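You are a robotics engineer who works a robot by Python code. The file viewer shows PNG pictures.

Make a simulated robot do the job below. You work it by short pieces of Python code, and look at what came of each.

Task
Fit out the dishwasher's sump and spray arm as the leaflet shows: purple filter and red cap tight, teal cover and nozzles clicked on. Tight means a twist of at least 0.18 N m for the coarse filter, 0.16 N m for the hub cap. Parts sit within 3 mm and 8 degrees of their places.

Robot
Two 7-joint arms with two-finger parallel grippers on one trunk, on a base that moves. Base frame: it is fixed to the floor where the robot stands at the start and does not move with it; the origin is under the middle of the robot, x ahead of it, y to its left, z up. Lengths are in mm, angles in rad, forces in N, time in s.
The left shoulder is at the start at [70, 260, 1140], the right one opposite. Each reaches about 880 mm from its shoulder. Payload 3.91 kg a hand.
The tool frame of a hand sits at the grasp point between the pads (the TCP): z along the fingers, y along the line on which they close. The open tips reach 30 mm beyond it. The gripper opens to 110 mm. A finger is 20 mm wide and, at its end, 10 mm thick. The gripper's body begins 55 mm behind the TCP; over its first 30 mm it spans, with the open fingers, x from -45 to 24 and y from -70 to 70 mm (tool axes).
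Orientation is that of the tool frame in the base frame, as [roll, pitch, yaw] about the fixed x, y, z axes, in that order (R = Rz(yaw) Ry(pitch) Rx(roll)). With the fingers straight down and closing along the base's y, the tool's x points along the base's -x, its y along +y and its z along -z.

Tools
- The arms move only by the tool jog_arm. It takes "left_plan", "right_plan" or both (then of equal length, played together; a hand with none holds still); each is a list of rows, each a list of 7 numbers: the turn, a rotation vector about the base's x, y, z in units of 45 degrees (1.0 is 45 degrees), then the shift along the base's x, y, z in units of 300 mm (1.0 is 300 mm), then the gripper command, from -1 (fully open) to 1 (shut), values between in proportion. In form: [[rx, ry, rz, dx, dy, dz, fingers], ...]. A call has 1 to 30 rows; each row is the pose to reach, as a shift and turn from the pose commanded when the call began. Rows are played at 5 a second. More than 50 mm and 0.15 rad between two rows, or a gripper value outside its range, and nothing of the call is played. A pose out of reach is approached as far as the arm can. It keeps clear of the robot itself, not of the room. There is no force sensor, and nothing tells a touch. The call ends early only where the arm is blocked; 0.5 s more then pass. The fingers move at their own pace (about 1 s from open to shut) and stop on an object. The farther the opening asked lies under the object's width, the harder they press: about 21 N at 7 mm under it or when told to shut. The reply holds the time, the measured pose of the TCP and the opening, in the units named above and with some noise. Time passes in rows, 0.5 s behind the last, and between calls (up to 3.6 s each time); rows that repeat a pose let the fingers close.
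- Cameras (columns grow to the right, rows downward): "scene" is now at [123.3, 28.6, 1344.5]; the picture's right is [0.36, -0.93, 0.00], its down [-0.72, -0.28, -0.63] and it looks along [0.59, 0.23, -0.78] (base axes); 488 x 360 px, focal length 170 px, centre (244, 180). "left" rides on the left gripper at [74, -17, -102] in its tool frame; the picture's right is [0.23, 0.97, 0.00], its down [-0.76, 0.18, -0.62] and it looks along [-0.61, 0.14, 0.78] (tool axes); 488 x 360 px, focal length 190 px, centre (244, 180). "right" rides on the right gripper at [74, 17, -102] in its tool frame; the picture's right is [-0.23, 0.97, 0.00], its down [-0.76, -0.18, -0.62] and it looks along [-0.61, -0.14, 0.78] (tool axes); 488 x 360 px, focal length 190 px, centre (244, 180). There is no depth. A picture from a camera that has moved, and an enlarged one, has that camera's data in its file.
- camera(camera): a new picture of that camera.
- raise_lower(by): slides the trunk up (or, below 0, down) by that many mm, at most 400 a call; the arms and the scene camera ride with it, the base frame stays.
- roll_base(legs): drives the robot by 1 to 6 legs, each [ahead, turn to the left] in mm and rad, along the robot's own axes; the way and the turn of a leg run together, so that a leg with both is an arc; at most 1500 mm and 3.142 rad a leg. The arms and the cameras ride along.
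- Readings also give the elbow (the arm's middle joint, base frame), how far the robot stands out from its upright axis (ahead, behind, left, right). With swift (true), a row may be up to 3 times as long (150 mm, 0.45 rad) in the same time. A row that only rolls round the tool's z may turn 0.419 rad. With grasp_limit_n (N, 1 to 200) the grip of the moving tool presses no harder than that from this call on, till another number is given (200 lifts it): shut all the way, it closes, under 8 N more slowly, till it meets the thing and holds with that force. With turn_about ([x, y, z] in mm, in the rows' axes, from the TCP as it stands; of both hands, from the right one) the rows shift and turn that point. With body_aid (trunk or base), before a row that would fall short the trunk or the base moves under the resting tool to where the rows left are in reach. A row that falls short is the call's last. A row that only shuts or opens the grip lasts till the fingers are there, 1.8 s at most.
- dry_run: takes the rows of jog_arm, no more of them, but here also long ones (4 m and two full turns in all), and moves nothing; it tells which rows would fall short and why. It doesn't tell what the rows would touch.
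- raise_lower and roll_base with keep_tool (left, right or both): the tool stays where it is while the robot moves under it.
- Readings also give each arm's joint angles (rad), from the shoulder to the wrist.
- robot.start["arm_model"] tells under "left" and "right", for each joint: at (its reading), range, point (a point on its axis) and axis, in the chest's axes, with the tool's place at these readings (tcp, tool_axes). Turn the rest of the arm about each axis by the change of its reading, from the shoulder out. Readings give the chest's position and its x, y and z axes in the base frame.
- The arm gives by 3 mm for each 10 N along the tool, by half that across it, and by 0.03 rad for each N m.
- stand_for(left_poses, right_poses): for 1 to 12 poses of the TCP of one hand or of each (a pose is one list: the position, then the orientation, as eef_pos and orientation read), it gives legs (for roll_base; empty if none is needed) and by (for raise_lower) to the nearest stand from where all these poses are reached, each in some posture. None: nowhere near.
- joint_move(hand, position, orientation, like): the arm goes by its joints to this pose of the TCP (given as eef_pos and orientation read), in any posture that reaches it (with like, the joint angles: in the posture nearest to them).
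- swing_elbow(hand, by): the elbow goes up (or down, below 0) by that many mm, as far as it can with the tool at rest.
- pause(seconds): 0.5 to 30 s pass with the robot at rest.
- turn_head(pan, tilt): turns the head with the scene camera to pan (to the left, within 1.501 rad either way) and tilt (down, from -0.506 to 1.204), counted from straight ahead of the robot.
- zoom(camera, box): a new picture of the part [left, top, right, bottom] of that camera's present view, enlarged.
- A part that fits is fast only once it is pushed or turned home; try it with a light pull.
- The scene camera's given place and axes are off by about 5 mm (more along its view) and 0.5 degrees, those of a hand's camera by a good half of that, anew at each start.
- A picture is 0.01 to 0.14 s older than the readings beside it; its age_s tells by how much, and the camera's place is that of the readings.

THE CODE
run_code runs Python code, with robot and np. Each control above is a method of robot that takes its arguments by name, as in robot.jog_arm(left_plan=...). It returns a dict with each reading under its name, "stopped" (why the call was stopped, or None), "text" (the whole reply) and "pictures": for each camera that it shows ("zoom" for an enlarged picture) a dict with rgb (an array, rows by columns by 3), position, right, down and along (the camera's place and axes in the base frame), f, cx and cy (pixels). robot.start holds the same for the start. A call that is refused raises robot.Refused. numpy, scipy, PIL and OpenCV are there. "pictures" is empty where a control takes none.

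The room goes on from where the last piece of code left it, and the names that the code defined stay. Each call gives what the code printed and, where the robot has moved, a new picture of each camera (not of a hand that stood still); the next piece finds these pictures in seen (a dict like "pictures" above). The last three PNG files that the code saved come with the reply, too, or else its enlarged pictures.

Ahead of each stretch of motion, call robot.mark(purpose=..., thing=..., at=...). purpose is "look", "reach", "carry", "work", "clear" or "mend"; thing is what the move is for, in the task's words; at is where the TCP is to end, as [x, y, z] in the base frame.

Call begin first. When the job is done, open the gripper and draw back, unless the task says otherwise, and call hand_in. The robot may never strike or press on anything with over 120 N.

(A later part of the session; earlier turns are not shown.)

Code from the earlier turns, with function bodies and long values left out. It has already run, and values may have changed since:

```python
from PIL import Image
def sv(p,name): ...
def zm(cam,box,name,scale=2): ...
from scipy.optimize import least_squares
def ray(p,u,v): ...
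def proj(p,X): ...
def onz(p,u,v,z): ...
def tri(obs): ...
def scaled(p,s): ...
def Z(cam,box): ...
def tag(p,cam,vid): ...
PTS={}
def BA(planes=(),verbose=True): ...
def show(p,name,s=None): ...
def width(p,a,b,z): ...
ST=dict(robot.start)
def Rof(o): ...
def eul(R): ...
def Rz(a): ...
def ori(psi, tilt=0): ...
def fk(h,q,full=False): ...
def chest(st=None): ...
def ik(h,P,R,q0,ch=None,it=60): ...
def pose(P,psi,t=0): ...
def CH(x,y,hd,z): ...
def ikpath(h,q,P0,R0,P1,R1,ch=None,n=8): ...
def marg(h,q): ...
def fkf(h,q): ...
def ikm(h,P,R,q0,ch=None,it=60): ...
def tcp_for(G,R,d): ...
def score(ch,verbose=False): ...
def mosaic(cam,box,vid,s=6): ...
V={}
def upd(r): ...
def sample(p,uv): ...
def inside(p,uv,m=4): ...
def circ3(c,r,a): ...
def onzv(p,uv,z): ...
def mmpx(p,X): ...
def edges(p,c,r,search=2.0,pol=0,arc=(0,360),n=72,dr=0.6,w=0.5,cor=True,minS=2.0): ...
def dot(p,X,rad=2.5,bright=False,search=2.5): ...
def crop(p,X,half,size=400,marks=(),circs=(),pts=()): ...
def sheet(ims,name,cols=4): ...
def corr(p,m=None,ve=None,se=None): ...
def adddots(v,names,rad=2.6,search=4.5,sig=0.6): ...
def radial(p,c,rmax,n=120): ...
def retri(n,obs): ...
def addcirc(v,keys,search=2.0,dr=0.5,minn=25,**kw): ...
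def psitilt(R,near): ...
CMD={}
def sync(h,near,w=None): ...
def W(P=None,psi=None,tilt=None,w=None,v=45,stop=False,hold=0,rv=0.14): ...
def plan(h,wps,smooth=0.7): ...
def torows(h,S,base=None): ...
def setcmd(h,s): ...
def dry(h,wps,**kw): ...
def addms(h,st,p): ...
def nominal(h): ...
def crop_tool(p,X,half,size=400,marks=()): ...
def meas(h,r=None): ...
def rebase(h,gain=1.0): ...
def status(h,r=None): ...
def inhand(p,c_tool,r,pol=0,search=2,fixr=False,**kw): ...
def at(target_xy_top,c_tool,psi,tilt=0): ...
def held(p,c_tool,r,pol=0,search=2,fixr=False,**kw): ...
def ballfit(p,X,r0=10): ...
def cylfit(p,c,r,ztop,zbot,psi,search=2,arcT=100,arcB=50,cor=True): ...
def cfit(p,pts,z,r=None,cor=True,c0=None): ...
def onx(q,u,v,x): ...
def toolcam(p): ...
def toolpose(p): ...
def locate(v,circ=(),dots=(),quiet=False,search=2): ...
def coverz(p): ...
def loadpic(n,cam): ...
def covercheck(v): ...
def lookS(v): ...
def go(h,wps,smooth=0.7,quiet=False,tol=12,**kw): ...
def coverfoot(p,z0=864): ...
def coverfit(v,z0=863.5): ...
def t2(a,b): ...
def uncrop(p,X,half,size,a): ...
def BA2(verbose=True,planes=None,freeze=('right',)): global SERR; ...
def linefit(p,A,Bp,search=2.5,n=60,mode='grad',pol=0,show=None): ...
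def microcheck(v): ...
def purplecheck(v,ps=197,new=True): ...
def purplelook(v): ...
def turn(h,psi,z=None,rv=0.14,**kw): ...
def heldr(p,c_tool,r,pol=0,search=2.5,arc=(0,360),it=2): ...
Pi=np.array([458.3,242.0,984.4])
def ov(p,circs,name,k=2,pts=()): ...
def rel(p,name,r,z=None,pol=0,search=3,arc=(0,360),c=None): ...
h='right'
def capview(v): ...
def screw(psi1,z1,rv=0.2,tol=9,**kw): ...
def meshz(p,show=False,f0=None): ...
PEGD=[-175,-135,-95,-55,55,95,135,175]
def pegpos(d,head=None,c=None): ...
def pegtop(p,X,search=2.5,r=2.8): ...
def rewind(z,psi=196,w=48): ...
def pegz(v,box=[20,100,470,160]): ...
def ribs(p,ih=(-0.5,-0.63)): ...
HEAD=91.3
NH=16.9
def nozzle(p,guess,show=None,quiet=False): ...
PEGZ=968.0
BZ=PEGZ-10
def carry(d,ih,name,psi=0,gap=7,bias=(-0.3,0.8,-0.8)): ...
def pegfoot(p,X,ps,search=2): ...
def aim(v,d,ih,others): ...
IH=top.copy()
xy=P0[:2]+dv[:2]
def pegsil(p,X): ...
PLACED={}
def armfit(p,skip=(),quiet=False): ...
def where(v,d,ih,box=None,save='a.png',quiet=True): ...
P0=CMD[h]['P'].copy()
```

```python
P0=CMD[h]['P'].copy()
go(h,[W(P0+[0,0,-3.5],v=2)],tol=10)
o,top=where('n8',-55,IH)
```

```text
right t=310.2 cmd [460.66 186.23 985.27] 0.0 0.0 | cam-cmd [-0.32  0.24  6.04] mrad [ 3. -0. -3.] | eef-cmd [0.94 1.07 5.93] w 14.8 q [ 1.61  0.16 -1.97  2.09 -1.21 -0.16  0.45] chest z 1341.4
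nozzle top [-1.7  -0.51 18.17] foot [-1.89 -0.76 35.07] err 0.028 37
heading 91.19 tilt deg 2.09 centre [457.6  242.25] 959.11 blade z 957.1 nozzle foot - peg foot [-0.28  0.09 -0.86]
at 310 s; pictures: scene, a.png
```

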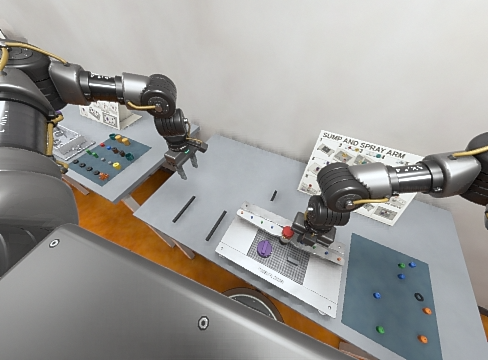

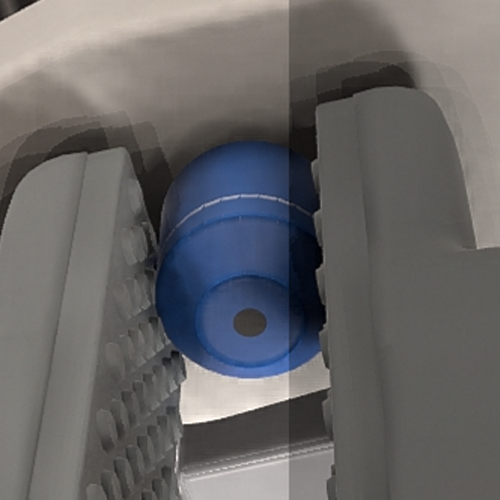

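```python
P0=CMD[h]['P'].copy()
go(h,[W([P0[0],P0[1],991.8],v=3.5)],quiet=True)
go(h,[W(hold=4),W([P0[0],P0[1],997],v=1.5)],grasp_limit_n=2.0)
o,top=where('n9',-55,IH+[0,0,1.5])
p=V['n9']; P,R=toolpose(p); fn,x=armfit(p,skip=(-55,),quiet=True); pk=fn(-55)
def seat(p,pk):
    """height of the nozzle's foot over the blade, taking it to be on the peg's axis"""
    q=corr(p); uv=dot(p,pk+[0,0,NH],rad=2.2,search=4); a=onz(q,uv[0],uv[1],pk[2]+NH); b=onz(q,uv[0],uv[1],pk[2]+NH+1); d=(b-a)[:2]
    t=(pk[:2]-a[:2])@d/(d@d); P,R=toolpose(p); return round(float(t),2),'depth in hand',round(float(P[2]-pk[2]-NH-t),2)
for v in('n6','n7','n8','n9'): print(v,seat(V[v],armfit(V[v],skip=(-55,),quiet=True)[0](-55)))
```

```text
right t=313.5 cmd [460.66 186.23 997.  ] 0.0 0.0 | cam-cmd [-0.72  0.79 -2.35] mrad [ 2.  2. -3.] | eef-cmd [ 0.14  0.77 -2.3 ] w 15.6 q [ 1.61  0.16 -1.96  2.1  -1.22 -0.15  0.46] chest z 1341.8
nozzle top [-2.73 -0.87 19.68] foot [-2.58 -1.05 36.58] err 0.046 38
heading 91.09 tilt deg -1.76 centre [457.25 242.89] 958.6 blade z 960.29 nozzle foot - peg foot [-0.99  0.26 -2.21]
n6 (4.05, 'depth in hand', 18.06)
n7 (-0.55, 'depth in hand', 18.06)
n8 (-0.8, 'depth in hand', 18.12)
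n9 (-0.54, 'depth in hand', 18.0)
at 314 s; pictures: scene, right, a.png
```

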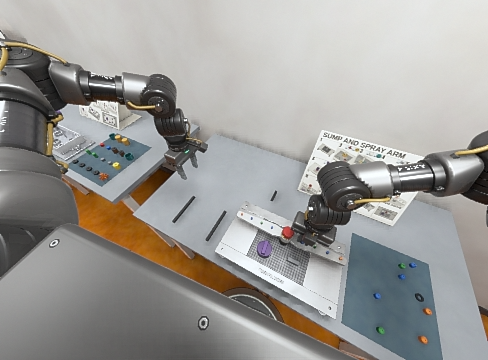

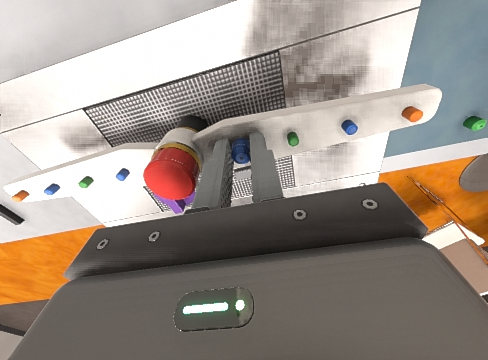

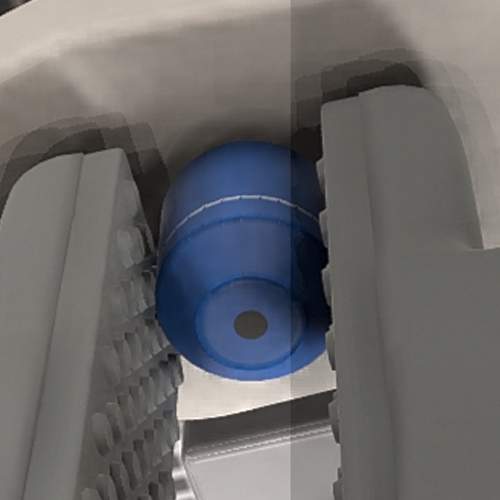

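```python
PLACED[-55]=np.zeros(2); BZ=958.4; PEGZ=BZ+10
def leave_and_reach(nm,name,prev,v):
    P0=CMD[h]['P'].copy(); N=PTS[nm]; G=np.array([N[0]-0.8,N[1]+1.2,872.4])
    robot.mark(purpose='clear',thing=prev,at=[P0[0],P0[1],1035])
    go(h,[W(w=28,hold=2),W([P0[0],P0[1],P0[2]+8],v=8)],quiet=True,smooth=0.3)
    wps=[W([P0[0],P0[1],1022],v=20),W([P0[0]+6,P0[1]-10,1044],v=30)]
    if P0[1]>280: wps+=[W([485,220,1048])]
    if P0[1]>120: wps+=[W([505,30,1035],w=32)]
    else: wps+=[W([485,-10,1025],w=32)]
    wps+=[W([G[0]*.8+.2*500,min(G[1]+15,-80),955],psi=0,w=32),W(G+[0,0,32],v=30),W(G,v=12)]
    assert dry(h,wps)
    robot.mark(purpose='reach',thing=name,at=list(G))
    go(h,wps,grasp_limit_n=200)
    V[v]=mosaic('right',[200,110,281,169],v); p=V[v]; P,R=toolpose(p)
    z=(P[2]+ST['right_eef_pos'][2])/2
    uv=dot(p,N,rad=2.2,search=4); X=onz(corr(p),uv[0],uv[1],P[2]-(z-N[2])); ih=R.T@(X-P); print('nozzle in hand',ih)
    Image.fromarray(p['rgb']).save('a.png'); zm('scene',[235,195,355,285],'b.png',2)
    return ih
ih=leave_and_reach('b3','blue nozzle','blue nozzle','n10')
```

```text
16 rows: every row is in reach
right t=319.3 cmd [ 557.08 -175.98  872.4 ] 0.0 0.0 | cam-cmd [0.32 1.09 2.01] mrad [ 3.  1. -3.] | eef-cmd [-1.98  0.18  1.5 ] w 31.6 q [ 1.4   1.01 -2.11  1.67 -0.9  -0.15 -0.81] chest z 1342.5
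nozzle in hand [ 2.28  1.87 16.85]
at 319 s; pictures: scene, right, a.png, b.png
```

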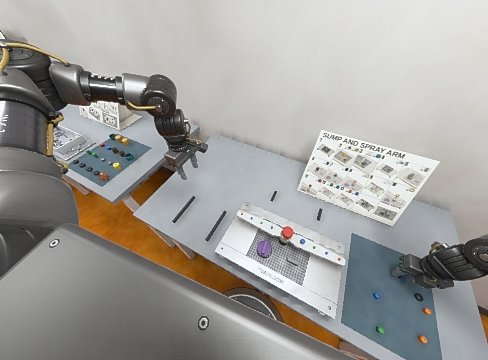

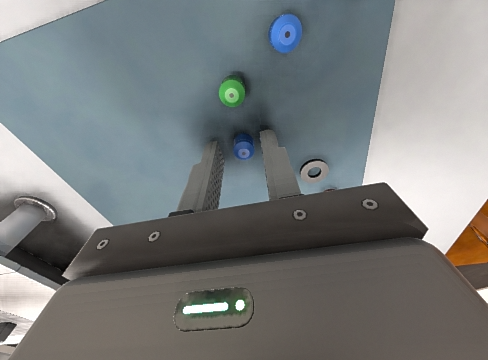

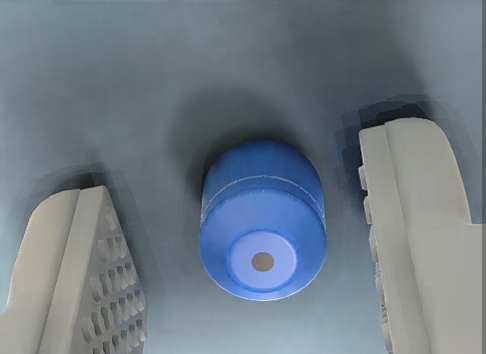

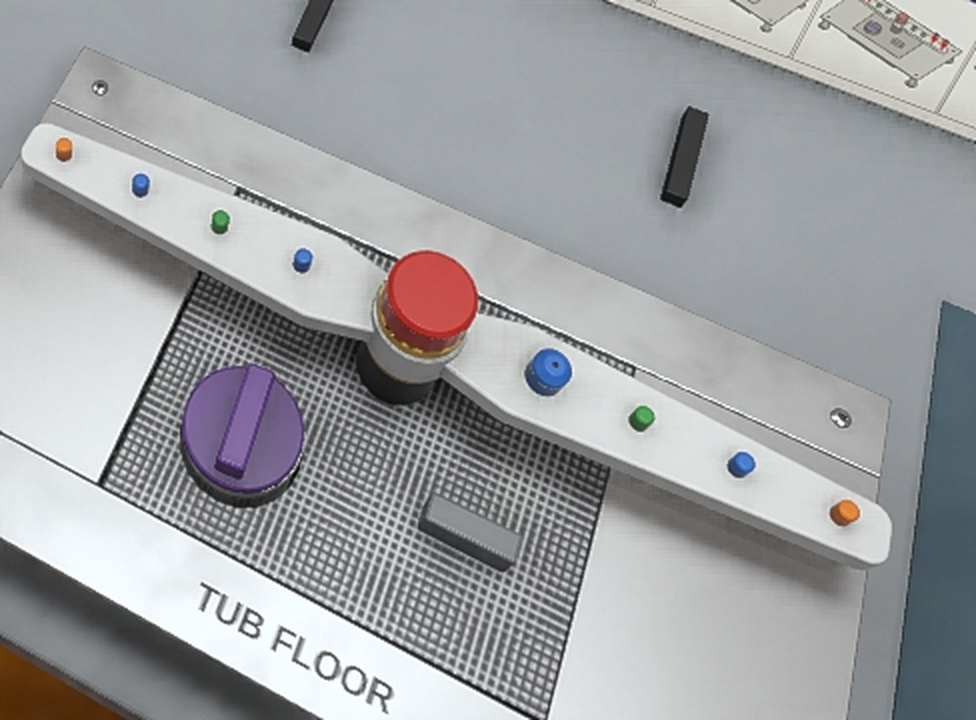

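```python
def grip(ih,v):
    d=np.array([ih[0]-0.0,-(ih[1]+0.6),0]); d[np.abs(d)<1.0]=0; zs=[]
    wps=[W(CMD[h]['P']+0.85*d,v=3,w=26)] if np.abs(d).max()>0 else []
    go(h,wps+[W(w=0,hold=1)],smooth=0)
    V[v]=mosaic('right',[200,110,281,169],v); p=V[v]
    z=0.5*((toolpose(p)[0][2]+ST['right_eef_pos'][2])/2-857.3)+0.5*ih[2]
    top,foot,F=nozzle(p,[ih[0]-.85*d[0],-.7,z]); assert 13.5<ST['right_gripper_width']<16.5 and np.abs(top-foot)[:2].max()<.8
    return top
def aim(v,d,ih):
    V[v]=mosaic('right',[5,45,483,215],v); p=V[v]; P,R=toolpose(p); q=corr(p)
    top,foot,F=nozzle(p,ih); nf=P+R@foot
    fn,x=armfit(p,skip=(d,),quiet=False); pk=fn(d)
    xo,err,e=pegfoot(p,pk,CMD[h]['psi'],search=1.2); own=q['position']+(np.r_[xo[:2],BZ]-q['position'])*(pk[2]-q['position'][2])/(BZ-q['position'][2])
    print('tilt',round(x[4]*.573,2),'peg by neighbours',pk,'own foot',own,err,len(e),'nozzle foot',nf,'to go',pk-nf,own-nf)
    sheet([crop(p,nf,22,500,pts=np.vstack([F,e]))],'a.png',1); return (pk+own)/2-nf,top
IH=grip(ih,'n11')
carry(55,IH,'blue nozzle',bias=(-0.3,0,-0.8))
dv,top=aim('n12',55,IH)
```

```text
right t=319.9 cmd [ 559.01 -178.08  872.4 ] 0.0 0.0 | cam-cmd [-0.23  0.08  2.25] mrad [ 5.  1. -2.] | eef-cmd [-0.51  1.58  2.2 ] w 15.0 q [ 1.4   1.   -2.11  1.66 -0.9  -0.14 -0.81] chest z 1342.5
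nozzle top [ 1.39 -0.71 17.08] foot [ 1.31 -0.64 33.98] err 0.018 40
18 rows: every row is in reach
right t=323.8 cmd [ 455.36  296.27 1008.58] 0.0 0.0 | cam-cmd [-2.09  0.72  3.05] mrad [ 4.  1. -3.] | eef-cmd [-1.86  0.23  2.62] w 15.0 q [ 1.68 -0.13 -1.96  1.84 -1.15 -0.01  0.51] chest z 1345.7
nozzle top [ 1.39 -0.66 17.08] foot [ 1.3  -0.59 33.98] err 0.025 39
   -95 [459.06 147.1   -0.36] 0.28
   noz -55 [458.31 186.95 975.3 ]
   95 [455.4  337.95  -0.3 ] 0.14
   135 [454.6  378.19  -0.27] 0.1
   175 [453.95 418.26  -0.13] 0.05
arm [-55.  95. 135. 175.] [457.72 242.67  91.15   1.    -0.17] cost 0.6
tilt -0.1 peg by neighbours [456.61 297.65 959.3 ] own foot [456.52 297.71 959.3 ] 0.042 30 nozzle foot [454.52 297.7  977.65] to go [  2.1   -0.05 -18.35] [  2.     0.01 -18.35]
at 324 s; pictures: scene, right, a.png
```

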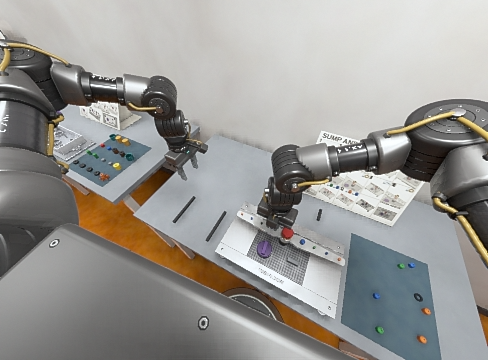

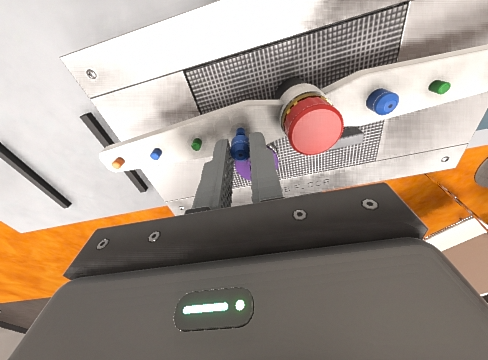

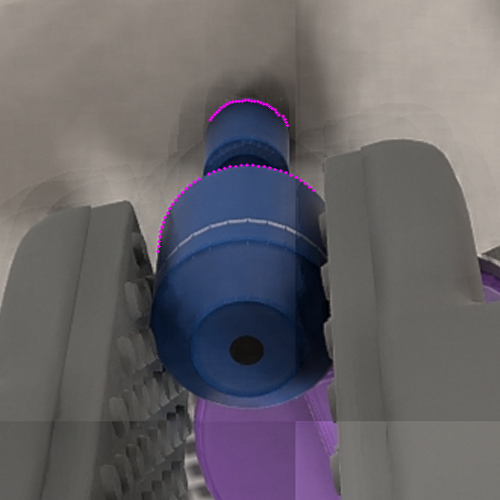

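```python
P0=CMD[h]['P'].copy()
go(h,[W(P0+[1.7,0,-5.2],v=3)],tol=7)
o,top=where('n13',55,IH)
```

```text
right t=325.1 cmd [ 457.06  296.27 1003.38] 0.0 0.0 | cam-cmd [-0.58 -0.3   1.18] mrad [ 4.  3. -2.] | eef-cmd [-0.46 -0.47  0.82] w 15.0 q [ 1.66 -0.13 -1.97  1.83 -1.15 -0.01  0.49] chest z 1345.7
nozzle top [ 1.37 -0.66 17.08] foot [ 1.3  -0.59 33.98] err 0.019 40
heading 91.12 tilt deg 0.03 centre [458.16 242.55] 958.81 blade z 958.84 nozzle foot - peg foot [ 0.6  -0.85 11.74]
at 325 s; pictures: scene, right, a.png
```

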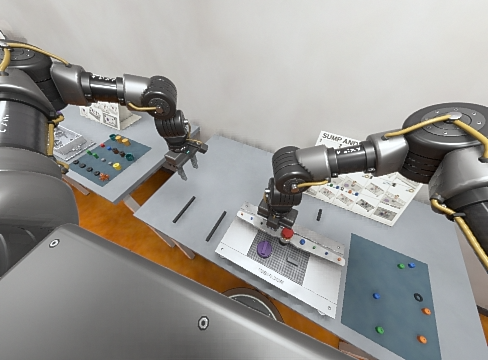

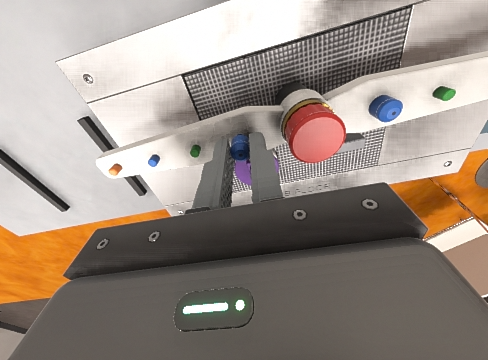

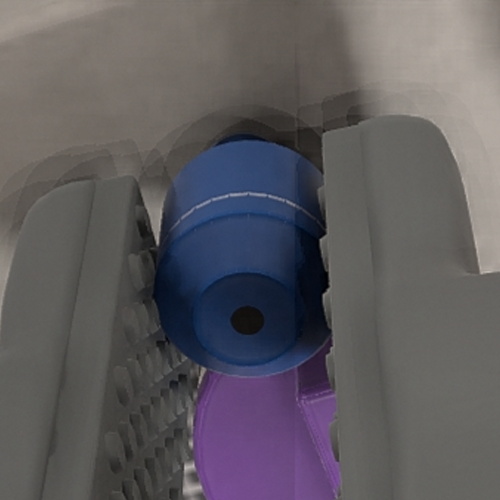

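```python
def press(v,d,ih,o,name,F=13):
    P0=CMD[h]['P'].copy(); tilt=1.72+0.4*F*abs(d)/1000; dz=o[2]+0.7+abs(d)*np.tan(np.radians(tilt))+0.3*F
    xy=P0[:2]-o[:2]; out=np.array([0,np.sign(d)*0.35])
    robot.mark(purpose='work',thing=name,at=[xy[0],xy[1],P0[2]-dz+0.3*F])
    go(h,[W([xy[0],xy[1],P0[2]-max(o[2]-11.5,0.3)],v=1.5),W(np.r_[xy+out,P0[2]-dz],v=3,hold=1)],smooth=0.5,tol=11)
    return where(v,d,ih)
def pull(v,d,ih,F=13):
    P0=CMD[h]['P'].copy(); t1=1.72+0.4*F*abs(d)/1000
    z1=P0[2]+0.3*F+abs(d)*np.tan(np.radians(t1-1.0)); z2=P0[2]+0.3*F+abs(d)*np.tan(np.radians(t1+1.85))+2.2
    inn=np.array([0,-np.sign(d)*0.6])
    go(h,[W([P0[0],P0[1],z1],v=3.5)],quiet=True)
    go(h,[W(hold=3),W(np.r_[P0[:2]+inn,z2],v=2.0)],grasp_limit_n=2.0)
    where(v,d,ih); p=V[v]; s=seat(p,armfit(p,skip=(d,),quiet=True)[0](d)); print('seat',s); return s
o,top=press('n14',55,IH,o,'blue nozzle')
```

```text
right t=326.9 cmd [456.46 297.48 985.12] 0.0 0.0 | cam-cmd [-0.89 -2.25  3.99] mrad [ 0. -3. -4.] | eef-cmd [-0.36 -0.38  4.98] w 15.0 q [ 1.63 -0.14 -1.99  1.8  -1.14 -0.04  0.47] chest z 1346.1
nozzle top [ 1.38 -0.65 17.08] foot [ 1.27 -0.64 33.98] err 0.033 37
heading 90.93 tilt deg -2.21 centre [457.82 240.89] 957.42 blade z 955.3 nozzle foot - peg foot [-0.01 -0.02 -0.17]
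at 327 s; pictures: scene, right, a.png
```

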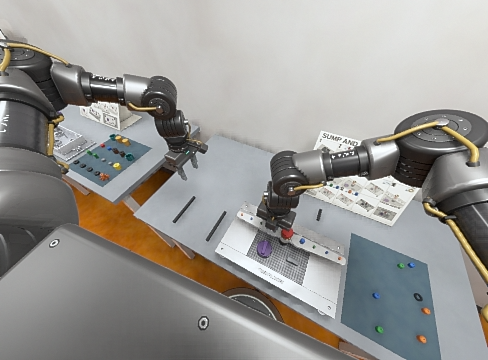

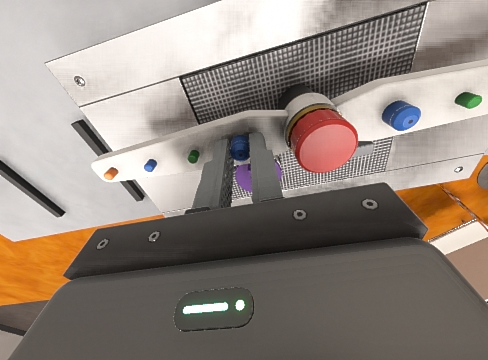

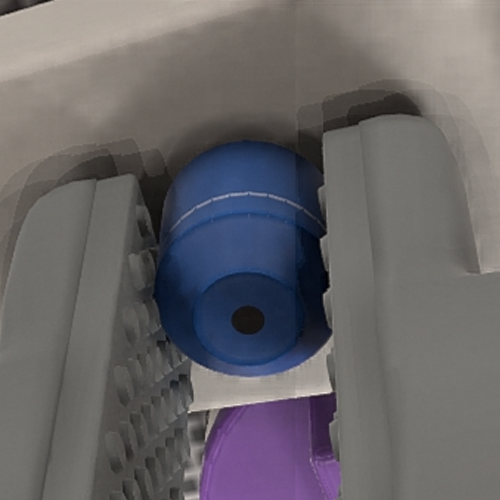

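```python
print(seat(V['n14'],armfit(V['n14'],skip=(55,),quiet=True)[0](55)))
s=pull('n15',55,IH)
```

```text
(-0.28, 'depth in hand', 17.19)
right t=329.8 cmd [456.46 296.88 994.92] 0.0 0.0 | cam-cmd [-1.41  0.01 -0.93] mrad [-1.  2. -4.] | eef-cmd [-1.26 -0.98  0.08] w 15.5 q [ 1.64 -0.14 -1.98  1.81 -1.15 -0.03  0.48] chest z 1345.5
nozzle top [ 1.4  -0.61 17.08] foot [ 1.28 -0.63 33.98] err 0.032 39
heading 91.91 tilt deg 1.7 centre [458.26 242.38] 958.58 blade z 960.21 nozzle foot - peg foot [-0.14  0.13 -0.2 ]
seat (-0.15, 'depth in hand', 17.03)
at 330 s; pictures: scene, right, a.png
```

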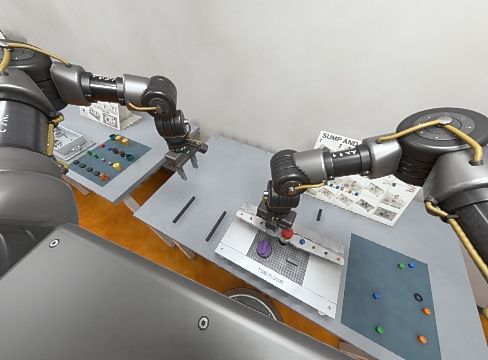

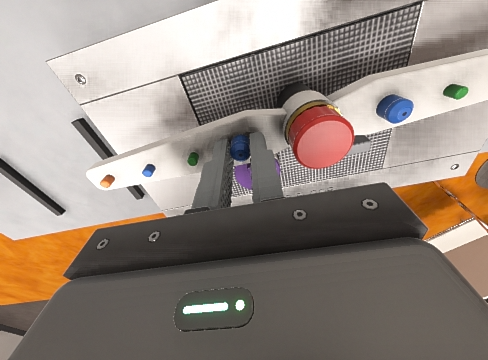

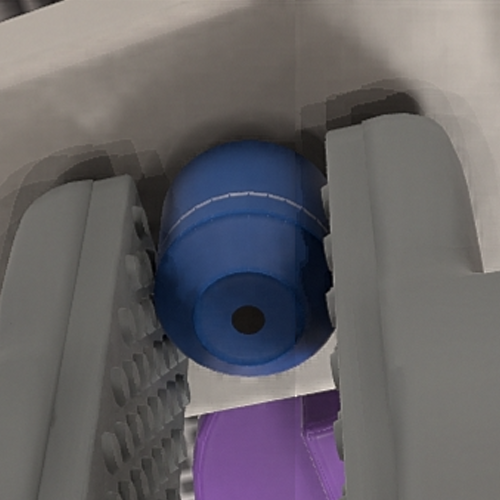

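```python
PLACED[55]=np.zeros(2); HEAD=91.8
ih=leave_and_reach('g2','green nozzle','blue nozzle','n16')
```

```text
19 rows: every row is in reach
right t=335.5 cmd [ 597.8 -178.1  872.4] 0.0 0.0 | cam-cmd [0.73 1.72 0.3 ] mrad [ 0. -0. -4.] | eef-cmd [-0.9  1.7  1.6] w 31.6 q [ 1.4   0.92 -2.11  1.5  -0.89 -0.06 -0.86] chest z 1344.9
nozzle in hand [ 0.34  2.76 16.05]
at 336 s; pictures: scene, right, a.png, b.png
```

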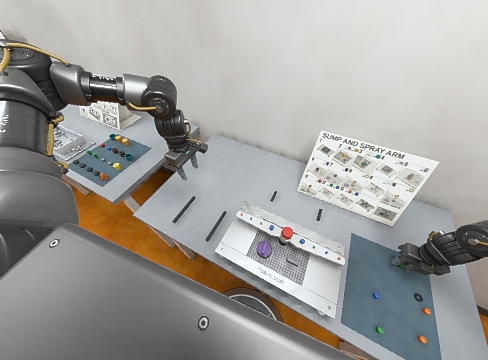

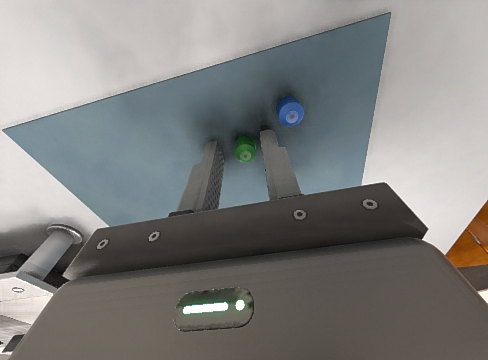

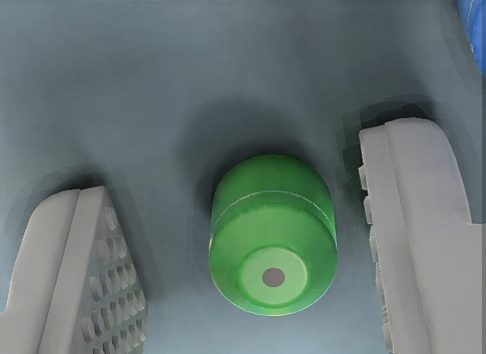

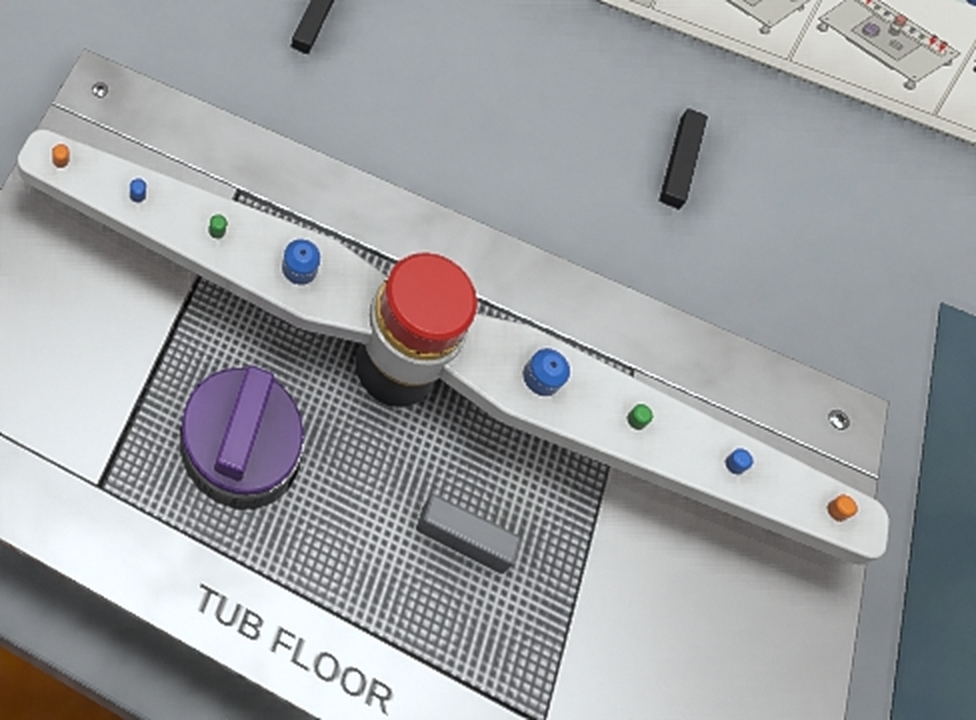

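```python
def carry(d,ih,name,psi=0,gap=5.5,bias=(0.3,0.0,-1.2)):
    P0=CMD[h]['P'].copy(); pg=pegpos(d)
    T=at([pg[0],pg[1],PEGZ+gap+NH],ih,psi)+np.array(bias)
    wps=[W(P0+[0,0,25],v=16),W([max(P0[0],440)*.6+.4*500,min(P0[1]+40,-70),965],v=40,psi=psi)]
    if d>-150: wps+=[W([500,15,1035]),W([T[0]+8,T[1]-28,1045 if d>0 else 1036])]
    else: wps+=[W([485,10,1030])]
    if d>60: wps.insert(3,W([485,220,1050]))
    wps+=[W(T+[0,0,14],v=25),W(T,v=5)]
    assert dry(h,wps)
    robot.mark(purpose='carry',thing=name,at=[T[0],T[1],T[2]-gap-10])
    go(h,wps)
IH=grip(ih,'n17')
carry(-95,IH,'green nozzle')
dv,top=aim('n18',-95,IH)
```

```text
right t=336.3 cmd [ 597.8  -180.96  872.4 ] 0.0 0.0 | cam-cmd [0.84 0.67 1.22] mrad [ 2. -0. -4.] | eef-cmd [1.   2.46 1.3 ] w 15.0 q [ 1.41  0.93 -2.11  1.5  -0.89 -0.05 -0.86] chest z 1344.9
nozzle top [-0.21 -0.72 16.2 ] foot [-0.18 -0.73 33.1 ] err 0.028 40
16 rows: every row is in reach
right t=340.0 cmd [ 461.79  146.33 1005.8 ] 0.0 0.0 | cam-cmd [-0.3  -1.34 -0.95] mrad [-0.  2. -3.] | eef-cmd [-0.69 -0.53 -1.4 ] w 15.0 q [ 1.66  0.26 -2.    2.2  -1.19 -0.16  0.45] chest z 1342.5
nozzle top [-0.22 -0.7  16.2 ] foot [-0.22 -0.7  33.1 ] err 0.027 40
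   -175 [463.86  66.5   -0.07] 0.04
   -135 [462.55 106.29  -0.25] 0.09
   noz -55 [460.1  185.35 975.3 ]
   noz 55 [456.57 295.32 975.3 ]
   95 [455.21 335.    -0.5 ] 0.2
   135 [453.9  374.61  -0.39] 0.13
arm [-175. -135.  -55.   55.   95.  135.] [457.86 241.05  91.83  -0.77   0.04] cost 8.6
tilt 0.02 peg by neighbours [460.9  146.09 957.59] own foot [460.75 146.24 957.59] 0.033 30 nozzle foot [461.21 145.69 971.75] to go [ -0.31   0.4  -14.16] [ -0.46   0.55 -14.16]
at 340 s; pictures: scene, right, a.png
```

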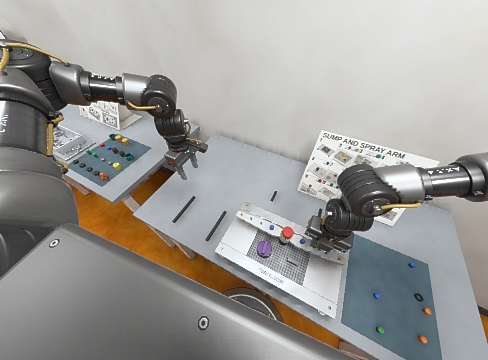

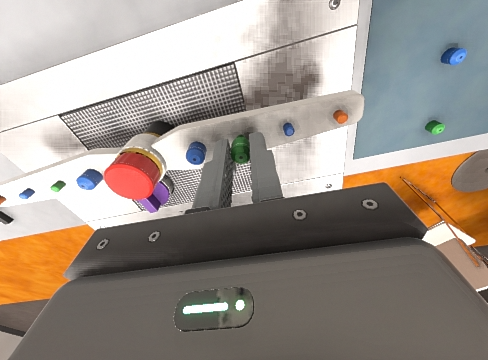

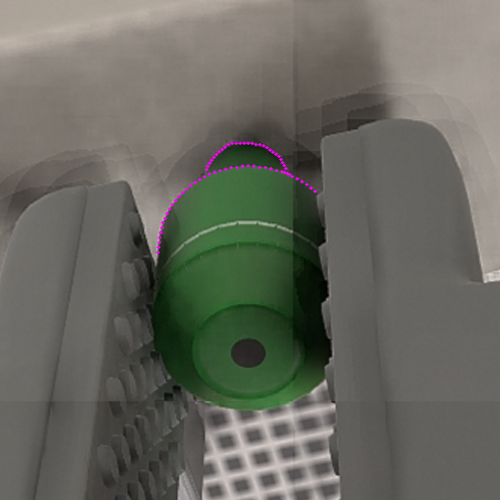

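```python
o,top=press('n19',-95,IH,-dv,'green nozzle')
print(seat(V['n19'],armfit(V['n19'],skip=(-95,),quiet=True)[0](-95)))
```

```text
right t=342.3 cmd [461.4  146.45 983.37] 0.0 0.0 | cam-cmd [-0.62 -0.25  3.25] mrad [ 3. -3. -5.] | eef-cmd [-0.5  -0.85  4.53] w 15.0 q [ 1.61  0.26 -2.02  2.17 -1.18 -0.21  0.42] chest z 1342.8
nozzle top [-0.2  -0.69 16.2 ] foot [-0.21 -0.71 33.1 ] err 0.035 36
heading 91.47 tilt deg 2.82 centre [458.04 241.34] 957.96 blade z 953.29 nozzle foot - peg foot [0.21 0.64 0.22]
(0.21, 'depth in hand', 16.21)
at 342 s; pictures: scene, right, a.png
```

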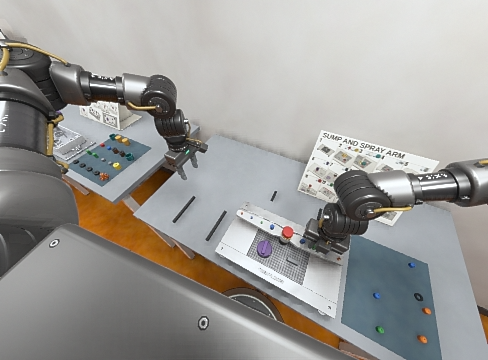

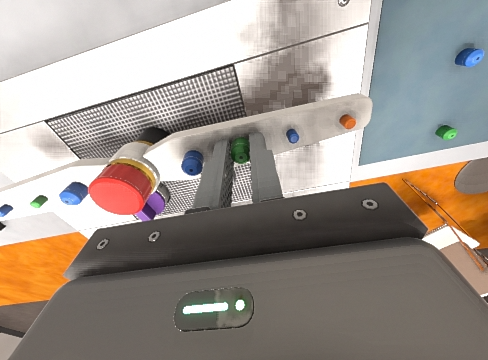

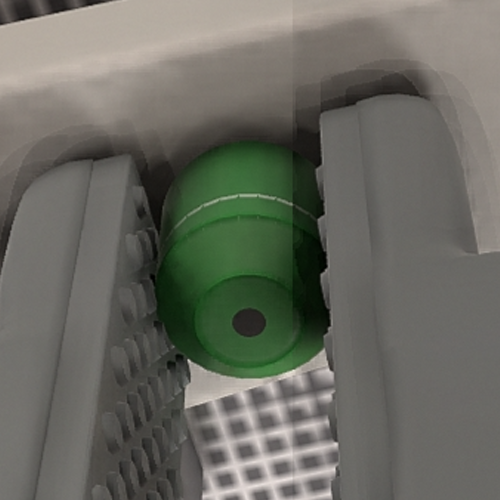

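```python
def pull(v,d,ih,t1,F=13):
    P0=CMD[h]['P'].copy()
    z1=P0[2]+0.3*F+abs(d)*np.tan(np.radians(t1-1.0)); z2=P0[2]+0.3*F+abs(d)*np.tan(np.radians(t1+1.85))+2.2
    inn=np.array([0,-np.sign(d)*0.6])
    go(h,[W([P0[0],P0[1],z1],v=3.5)],quiet=True)
    go(h,[W(hold=3),W(np.r_[P0[:2]+inn,z2],v=2.5)],grasp_limit_n=2.0)
    where(v,d,ih); p=V[v]; s=seat(p,armfit(p,skip=(d,),quiet=True)[0](d)); print('seat',s); return s
s=pull('n20',-95,IH,2.8)
```

```text
right t=345.8 cmd [461.4  147.05 997.19] 0.0 0.0 | cam-cmd [-0.66  1.53 -0.12] mrad [ 1.  1. -4.] | eef-cmd [ 0.5   0.85 -2.29] w 15.7 q [ 1.63  0.26 -2.    2.18 -1.19 -0.18  0.43] chest z 1343.2
nozzle top [ 0.64 -0.43 16.2 ] foot [ 0.46 -0.48 33.1 ] err 0.034 33
heading 91.49 tilt deg -1.99 centre [458.2  244.28] 959.24 blade z 962.54 nozzle foot - peg foot [ 0.53 -0.21  1.43]
seat (0.21, 'depth in hand', 17.42)
at 346 s; pictures: scene, right, a.png
```

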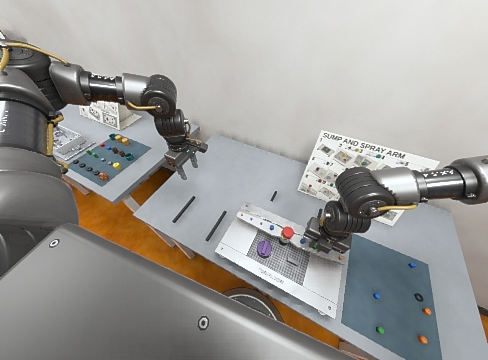

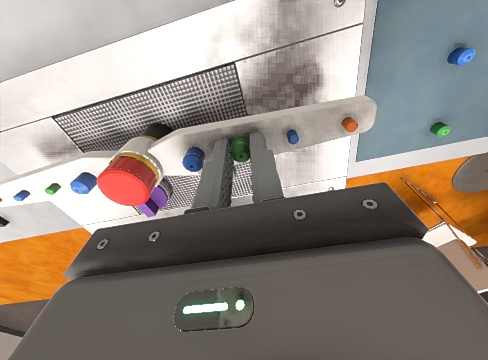

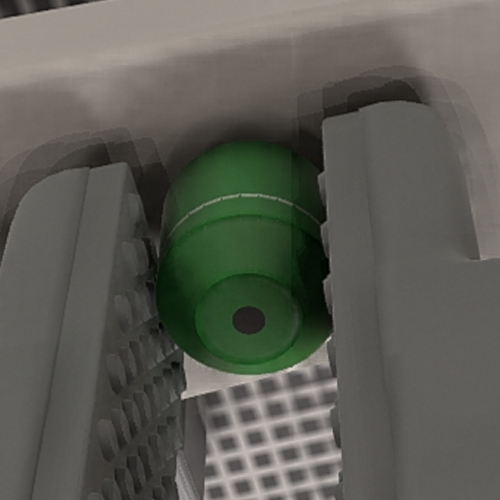

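```python
PLACED[-95]=np.zeros(2); HEAD=91.5
def leave_and_reach(nm,name,prev,v,yb=-0.6):
    P0=CMD[h]['P'].copy(); N=PTS[nm]; G=np.array([N[0]-0.3,N[1]+yb,872.2])
    wps=[W([P0[0],P0[1],1024],v=20),W([P0[0]+6,P0[1]-10,1044],v=30)]
    if P0[1]>280: wps+=[W([485,220,1048])]
    if P0[1]>120: wps+=[W([495,25,1035],w=32)]
    else: wps+=[W([480,-10,1025],w=32)]
    wps+=[W([G[0]*.8+.2*500,min(G[1]+15,-80),955],psi=0,w=32),W(G+[0,0,32],v=30),W(G,v=12)]
    assert dry(h,wps)
    robot.mark(purpose='clear',thing=prev,at=[P0[0],P0[1],1035])
    go(h,[W(w=28,hold=2),W([P0[0],P0[1],P0[2]+8],v=8)],quiet=True,smooth=0.3)
    robot.mark(purpose='reach',thing=name,at=list(G))
    go(h,wps,grasp_limit_n=200)
    V[v]=mosaic('right',[200,110,281,169],v); p=V[v]; P,R=toolpose(p)
    z=(P[2]+ST['right_eef_pos'][2])/2
    uv=dot(p,N,rad=2.2,search=4); X=onz(corr(p),uv[0],uv[1],P[2]-(z-N[2])); ih=R.T@(X-P); print('nozzle in hand',ih)
    Image.fromarray(p['rgb']).save('a.png'); zm('scene',[235,195,355,285],'b.png',2)
    return ih
ih=leave_and_reach('g1','green nozzle','green nozzle','n21',yb=0)
```

```text
16 rows: every row is in reach
right t=350.6 cmd [ 360.61 -114.28  872.2 ] 0.0 0.0 | cam-cmd [-0.43  1.03  2.47] mrad [ 2.  2. -2.] | eef-cmd [-0.61  0.48  1.9 ] w 31.9 q [ 1.19  1.1  -2.15  2.29 -0.9  -0.69 -0.46] chest z 1341.8
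nozzle in hand [ 0.42  0.89 17.07]
at 351 s; pictures: scene, right, a.png, b.png
```

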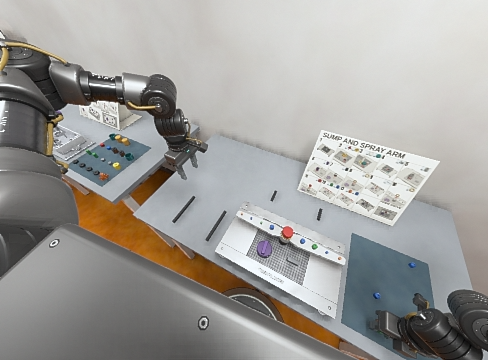

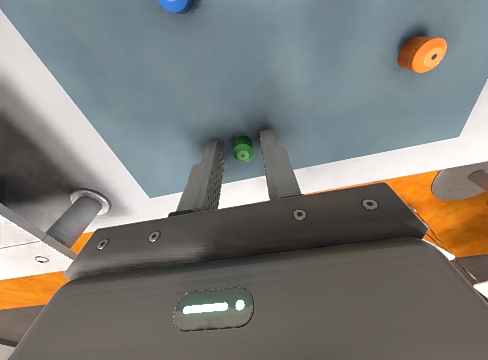

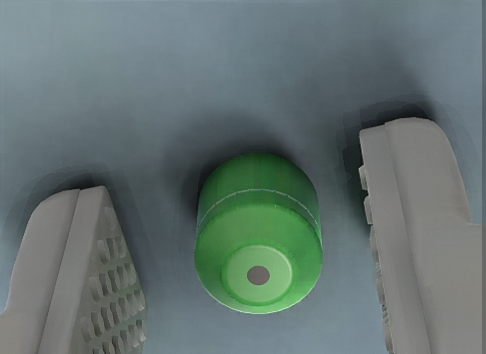

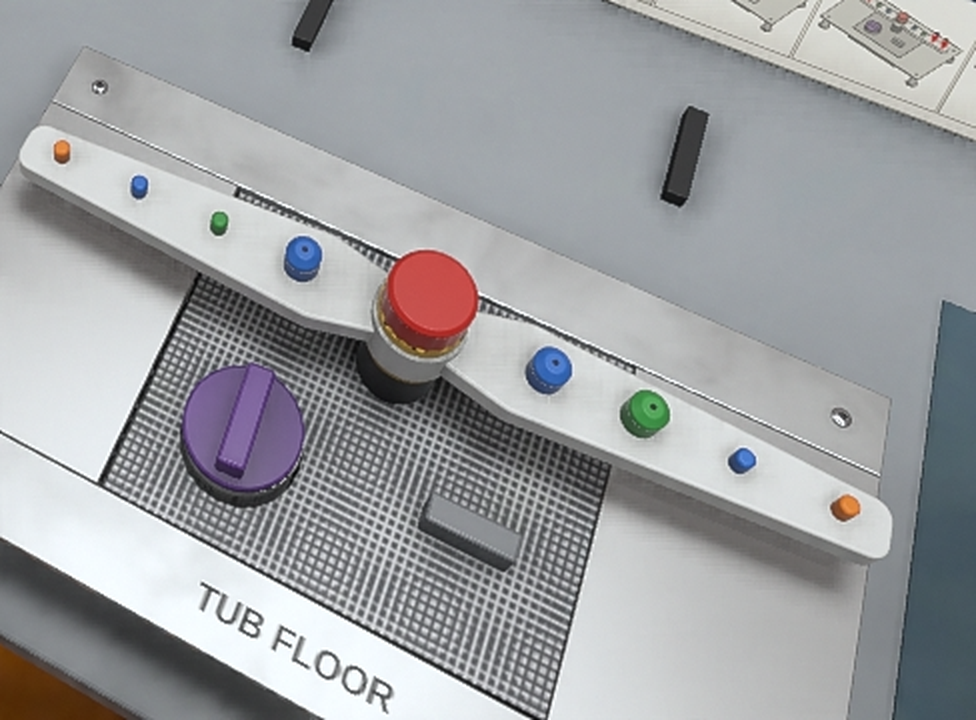

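```python
IH=grip(ih,'n22')
carry(95,IH,'green nozzle')
dv,top=aim('n23',95,IH)
```

```text
right t=351.1 cmd [ 360.61 -115.54  872.2 ] 0.0 0.0 | cam-cmd [-0.09  0.06  1.47] mrad [ 2.  1. -3.] | eef-cmd [0.89 0.44 0.7 ] w 15.3 q [ 1.19  1.1  -2.15  2.28 -0.89 -0.69 -0.47] chest z 1341.8
nozzle top [ 0.41 -0.88 16.53] foot [ 0.48 -0.87 33.43] err 0.037 40
21 rows: every row is in reach
right t=355.7 cmd [ 455.71  336.08 1006.13] 0.0 0.0 | cam-cmd [-1.36  0.25  0.14] mrad [ 1.  2. -2.] | eef-cmd [-0.91  0.22  0.47] w 15.0 q [ 1.65 -0.22 -1.94  1.69 -1.18  0.03  0.46] chest z 1344.4
nozzle top [ 0.42 -0.75 16.53] foot [ 0.51 -0.75 33.43] err 0.022 40
   noz -55 [459.23 186.82 975.3 ]
   noz 55 [456.17 297.56 975.3 ]
   135 [453.82 377.11  -0.28] 0.09
   175 [452.7  417.01  -0.12] 0.03
arm [-55.  55. 135. 175.] [457.87 242.52  91.81   0.38  -0.63] cost 1.7
tilt -0.36 peg by neighbours [454.87 337.47 958.18] own foot [454.74 337.23 958.18] 0.029 28 nozzle foot [454.79 337.09 972.83] to go [  0.08   0.38 -14.66] [ -0.04   0.14 -14.66]
at 356 s; pictures: scene, right, a.png
```

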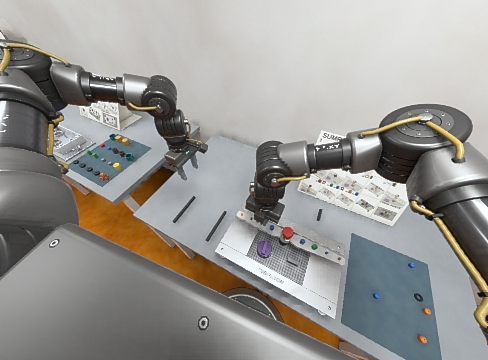

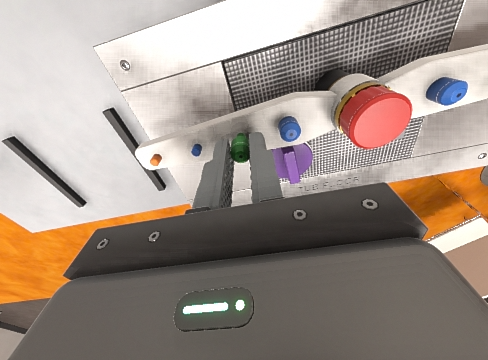

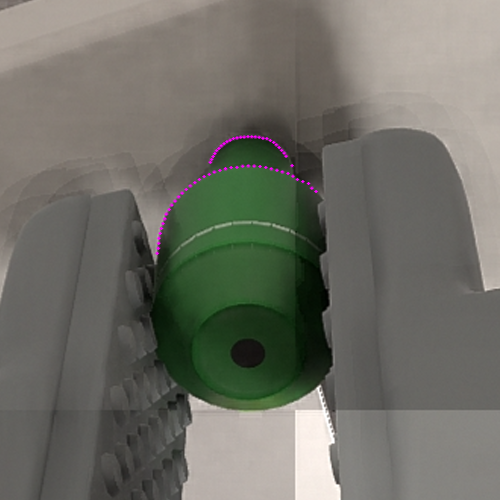

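```python
def press(v,d,ih,o,name,F=13,t0=0,dx=0):
    P0=CMD[h]['P'].copy(); tilt=1.65+0.75*F*abs(d)/1000-t0; dz=o[2]+0.2+abs(d)*np.tan(np.radians(tilt))+0.3*F
    xy=P0[:2]-o[:2]; out=np.array([dx,np.sign(d)*0.35])
    robot.mark(purpose='work',thing=name,at=[xy[0],xy[1],P0[2]-dz+0.3*F])
    go(h,[W([xy[0],xy[1],P0[2]-max(o[2]-11.5,0.3)],v=1.5),W(np.r_[xy+out,P0[2]-dz],v=3,hold=1)],smooth=0.5,tol=11)
    r=where(v,d,ih); fn,x=armfit(V[v],skip=(d,),quiet=True); print('seat',seat(V[v],fn(d))); return r[0],abs(x[4]*.573)
o,t1=press('n24',95,IH,-dv,'green nozzle',dx=0.5)
```

```text
right t=357.9 cmd [456.23 336.69 983.1 ] 0.0 0.0 | cam-cmd [-0.34  1.01  3.9 ] mrad [-0.  2. -0.] | eef-cmd [-0.83  1.31  4.2 ] w 15.0 q [ 1.61 -0.23 -1.97  1.66 -1.16  0.01  0.44] chest z 1344.5
nozzle top [ 0.4  -0.76 16.53] foot [ 0.55 -0.81 33.43] err 0.027 33
heading 90.66 tilt deg -1.93 centre [457.09 243.83] 956.44 blade z 953.24 nozzle foot - peg foot [ 0.38 -0.33  0.33]
seat (-0.23, 'depth in hand', 17.09)
at 358 s; pictures: scene, right, a.png
```

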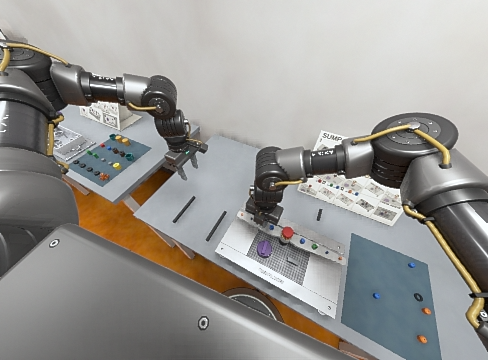

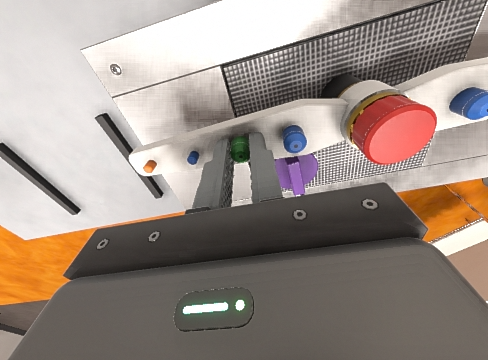

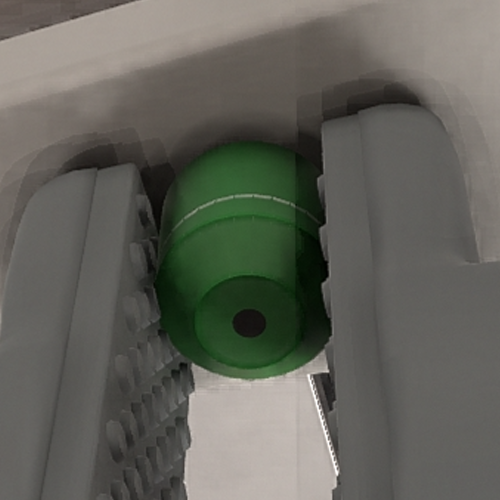

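```python
s=pull('n25',95,IH,2.6)
```

```text
right t=361.0 cmd [456.23 336.09 996.59] 0.0 0.0 | cam-cmd [ 0.68  0.09 -2.97] mrad [ 1.  3. -1.] | eef-cmd [-1.23 -0.19 -0.99] w 15.5 q [ 1.62 -0.23 -1.96  1.67 -1.17  0.02  0.44] chest z 1344.3
nozzle top [ 0.48 -0.7  16.53] foot [ 0.6  -0.85 33.43] err 0.028 37
heading 90.67 tilt deg 1.8 centre [459.12 241.84] 958.38 blade z 961.37 nozzle foot - peg foot [-0.58  0.25 -1.18]
seat (-0.13, 'depth in hand', 15.48)
at 361 s; pictures: scene, right, a.png
```

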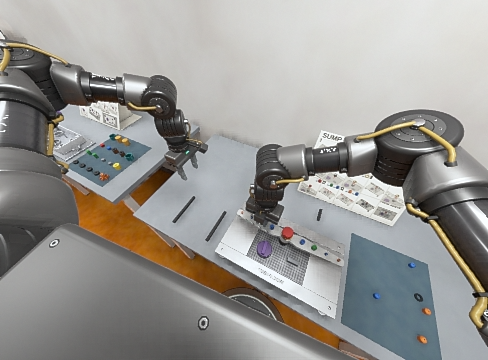

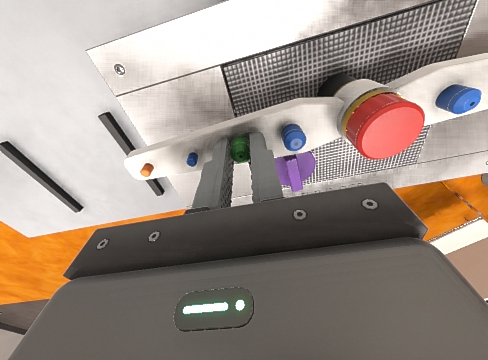

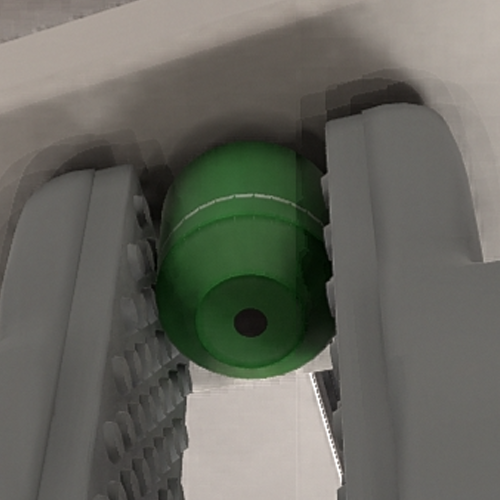

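```python
PLACED[95]=np.zeros(2); HEAD=90.7
ih=leave_and_reach('b1','blue nozzle','green nozzle','n26',yb=-0.5)
```

```text
19 rows: every row is in reach
right t=366.3 cmd [ 452.27 -102.62  872.2 ] 0.0 0.0 | cam-cmd [-1.83 -0.68  1.18] mrad [ -2.   3. -10.] | eef-cmd [-1.77  0.22  0.6 ] w 31.7 q [ 1.33  0.98 -2.14  2.07 -0.93 -0.46 -0.47] chest z 1341.7
nozzle in hand [ 1.29 -0.17 15.77]
at 366 s; pictures: scene, right, a.png, b.png
```

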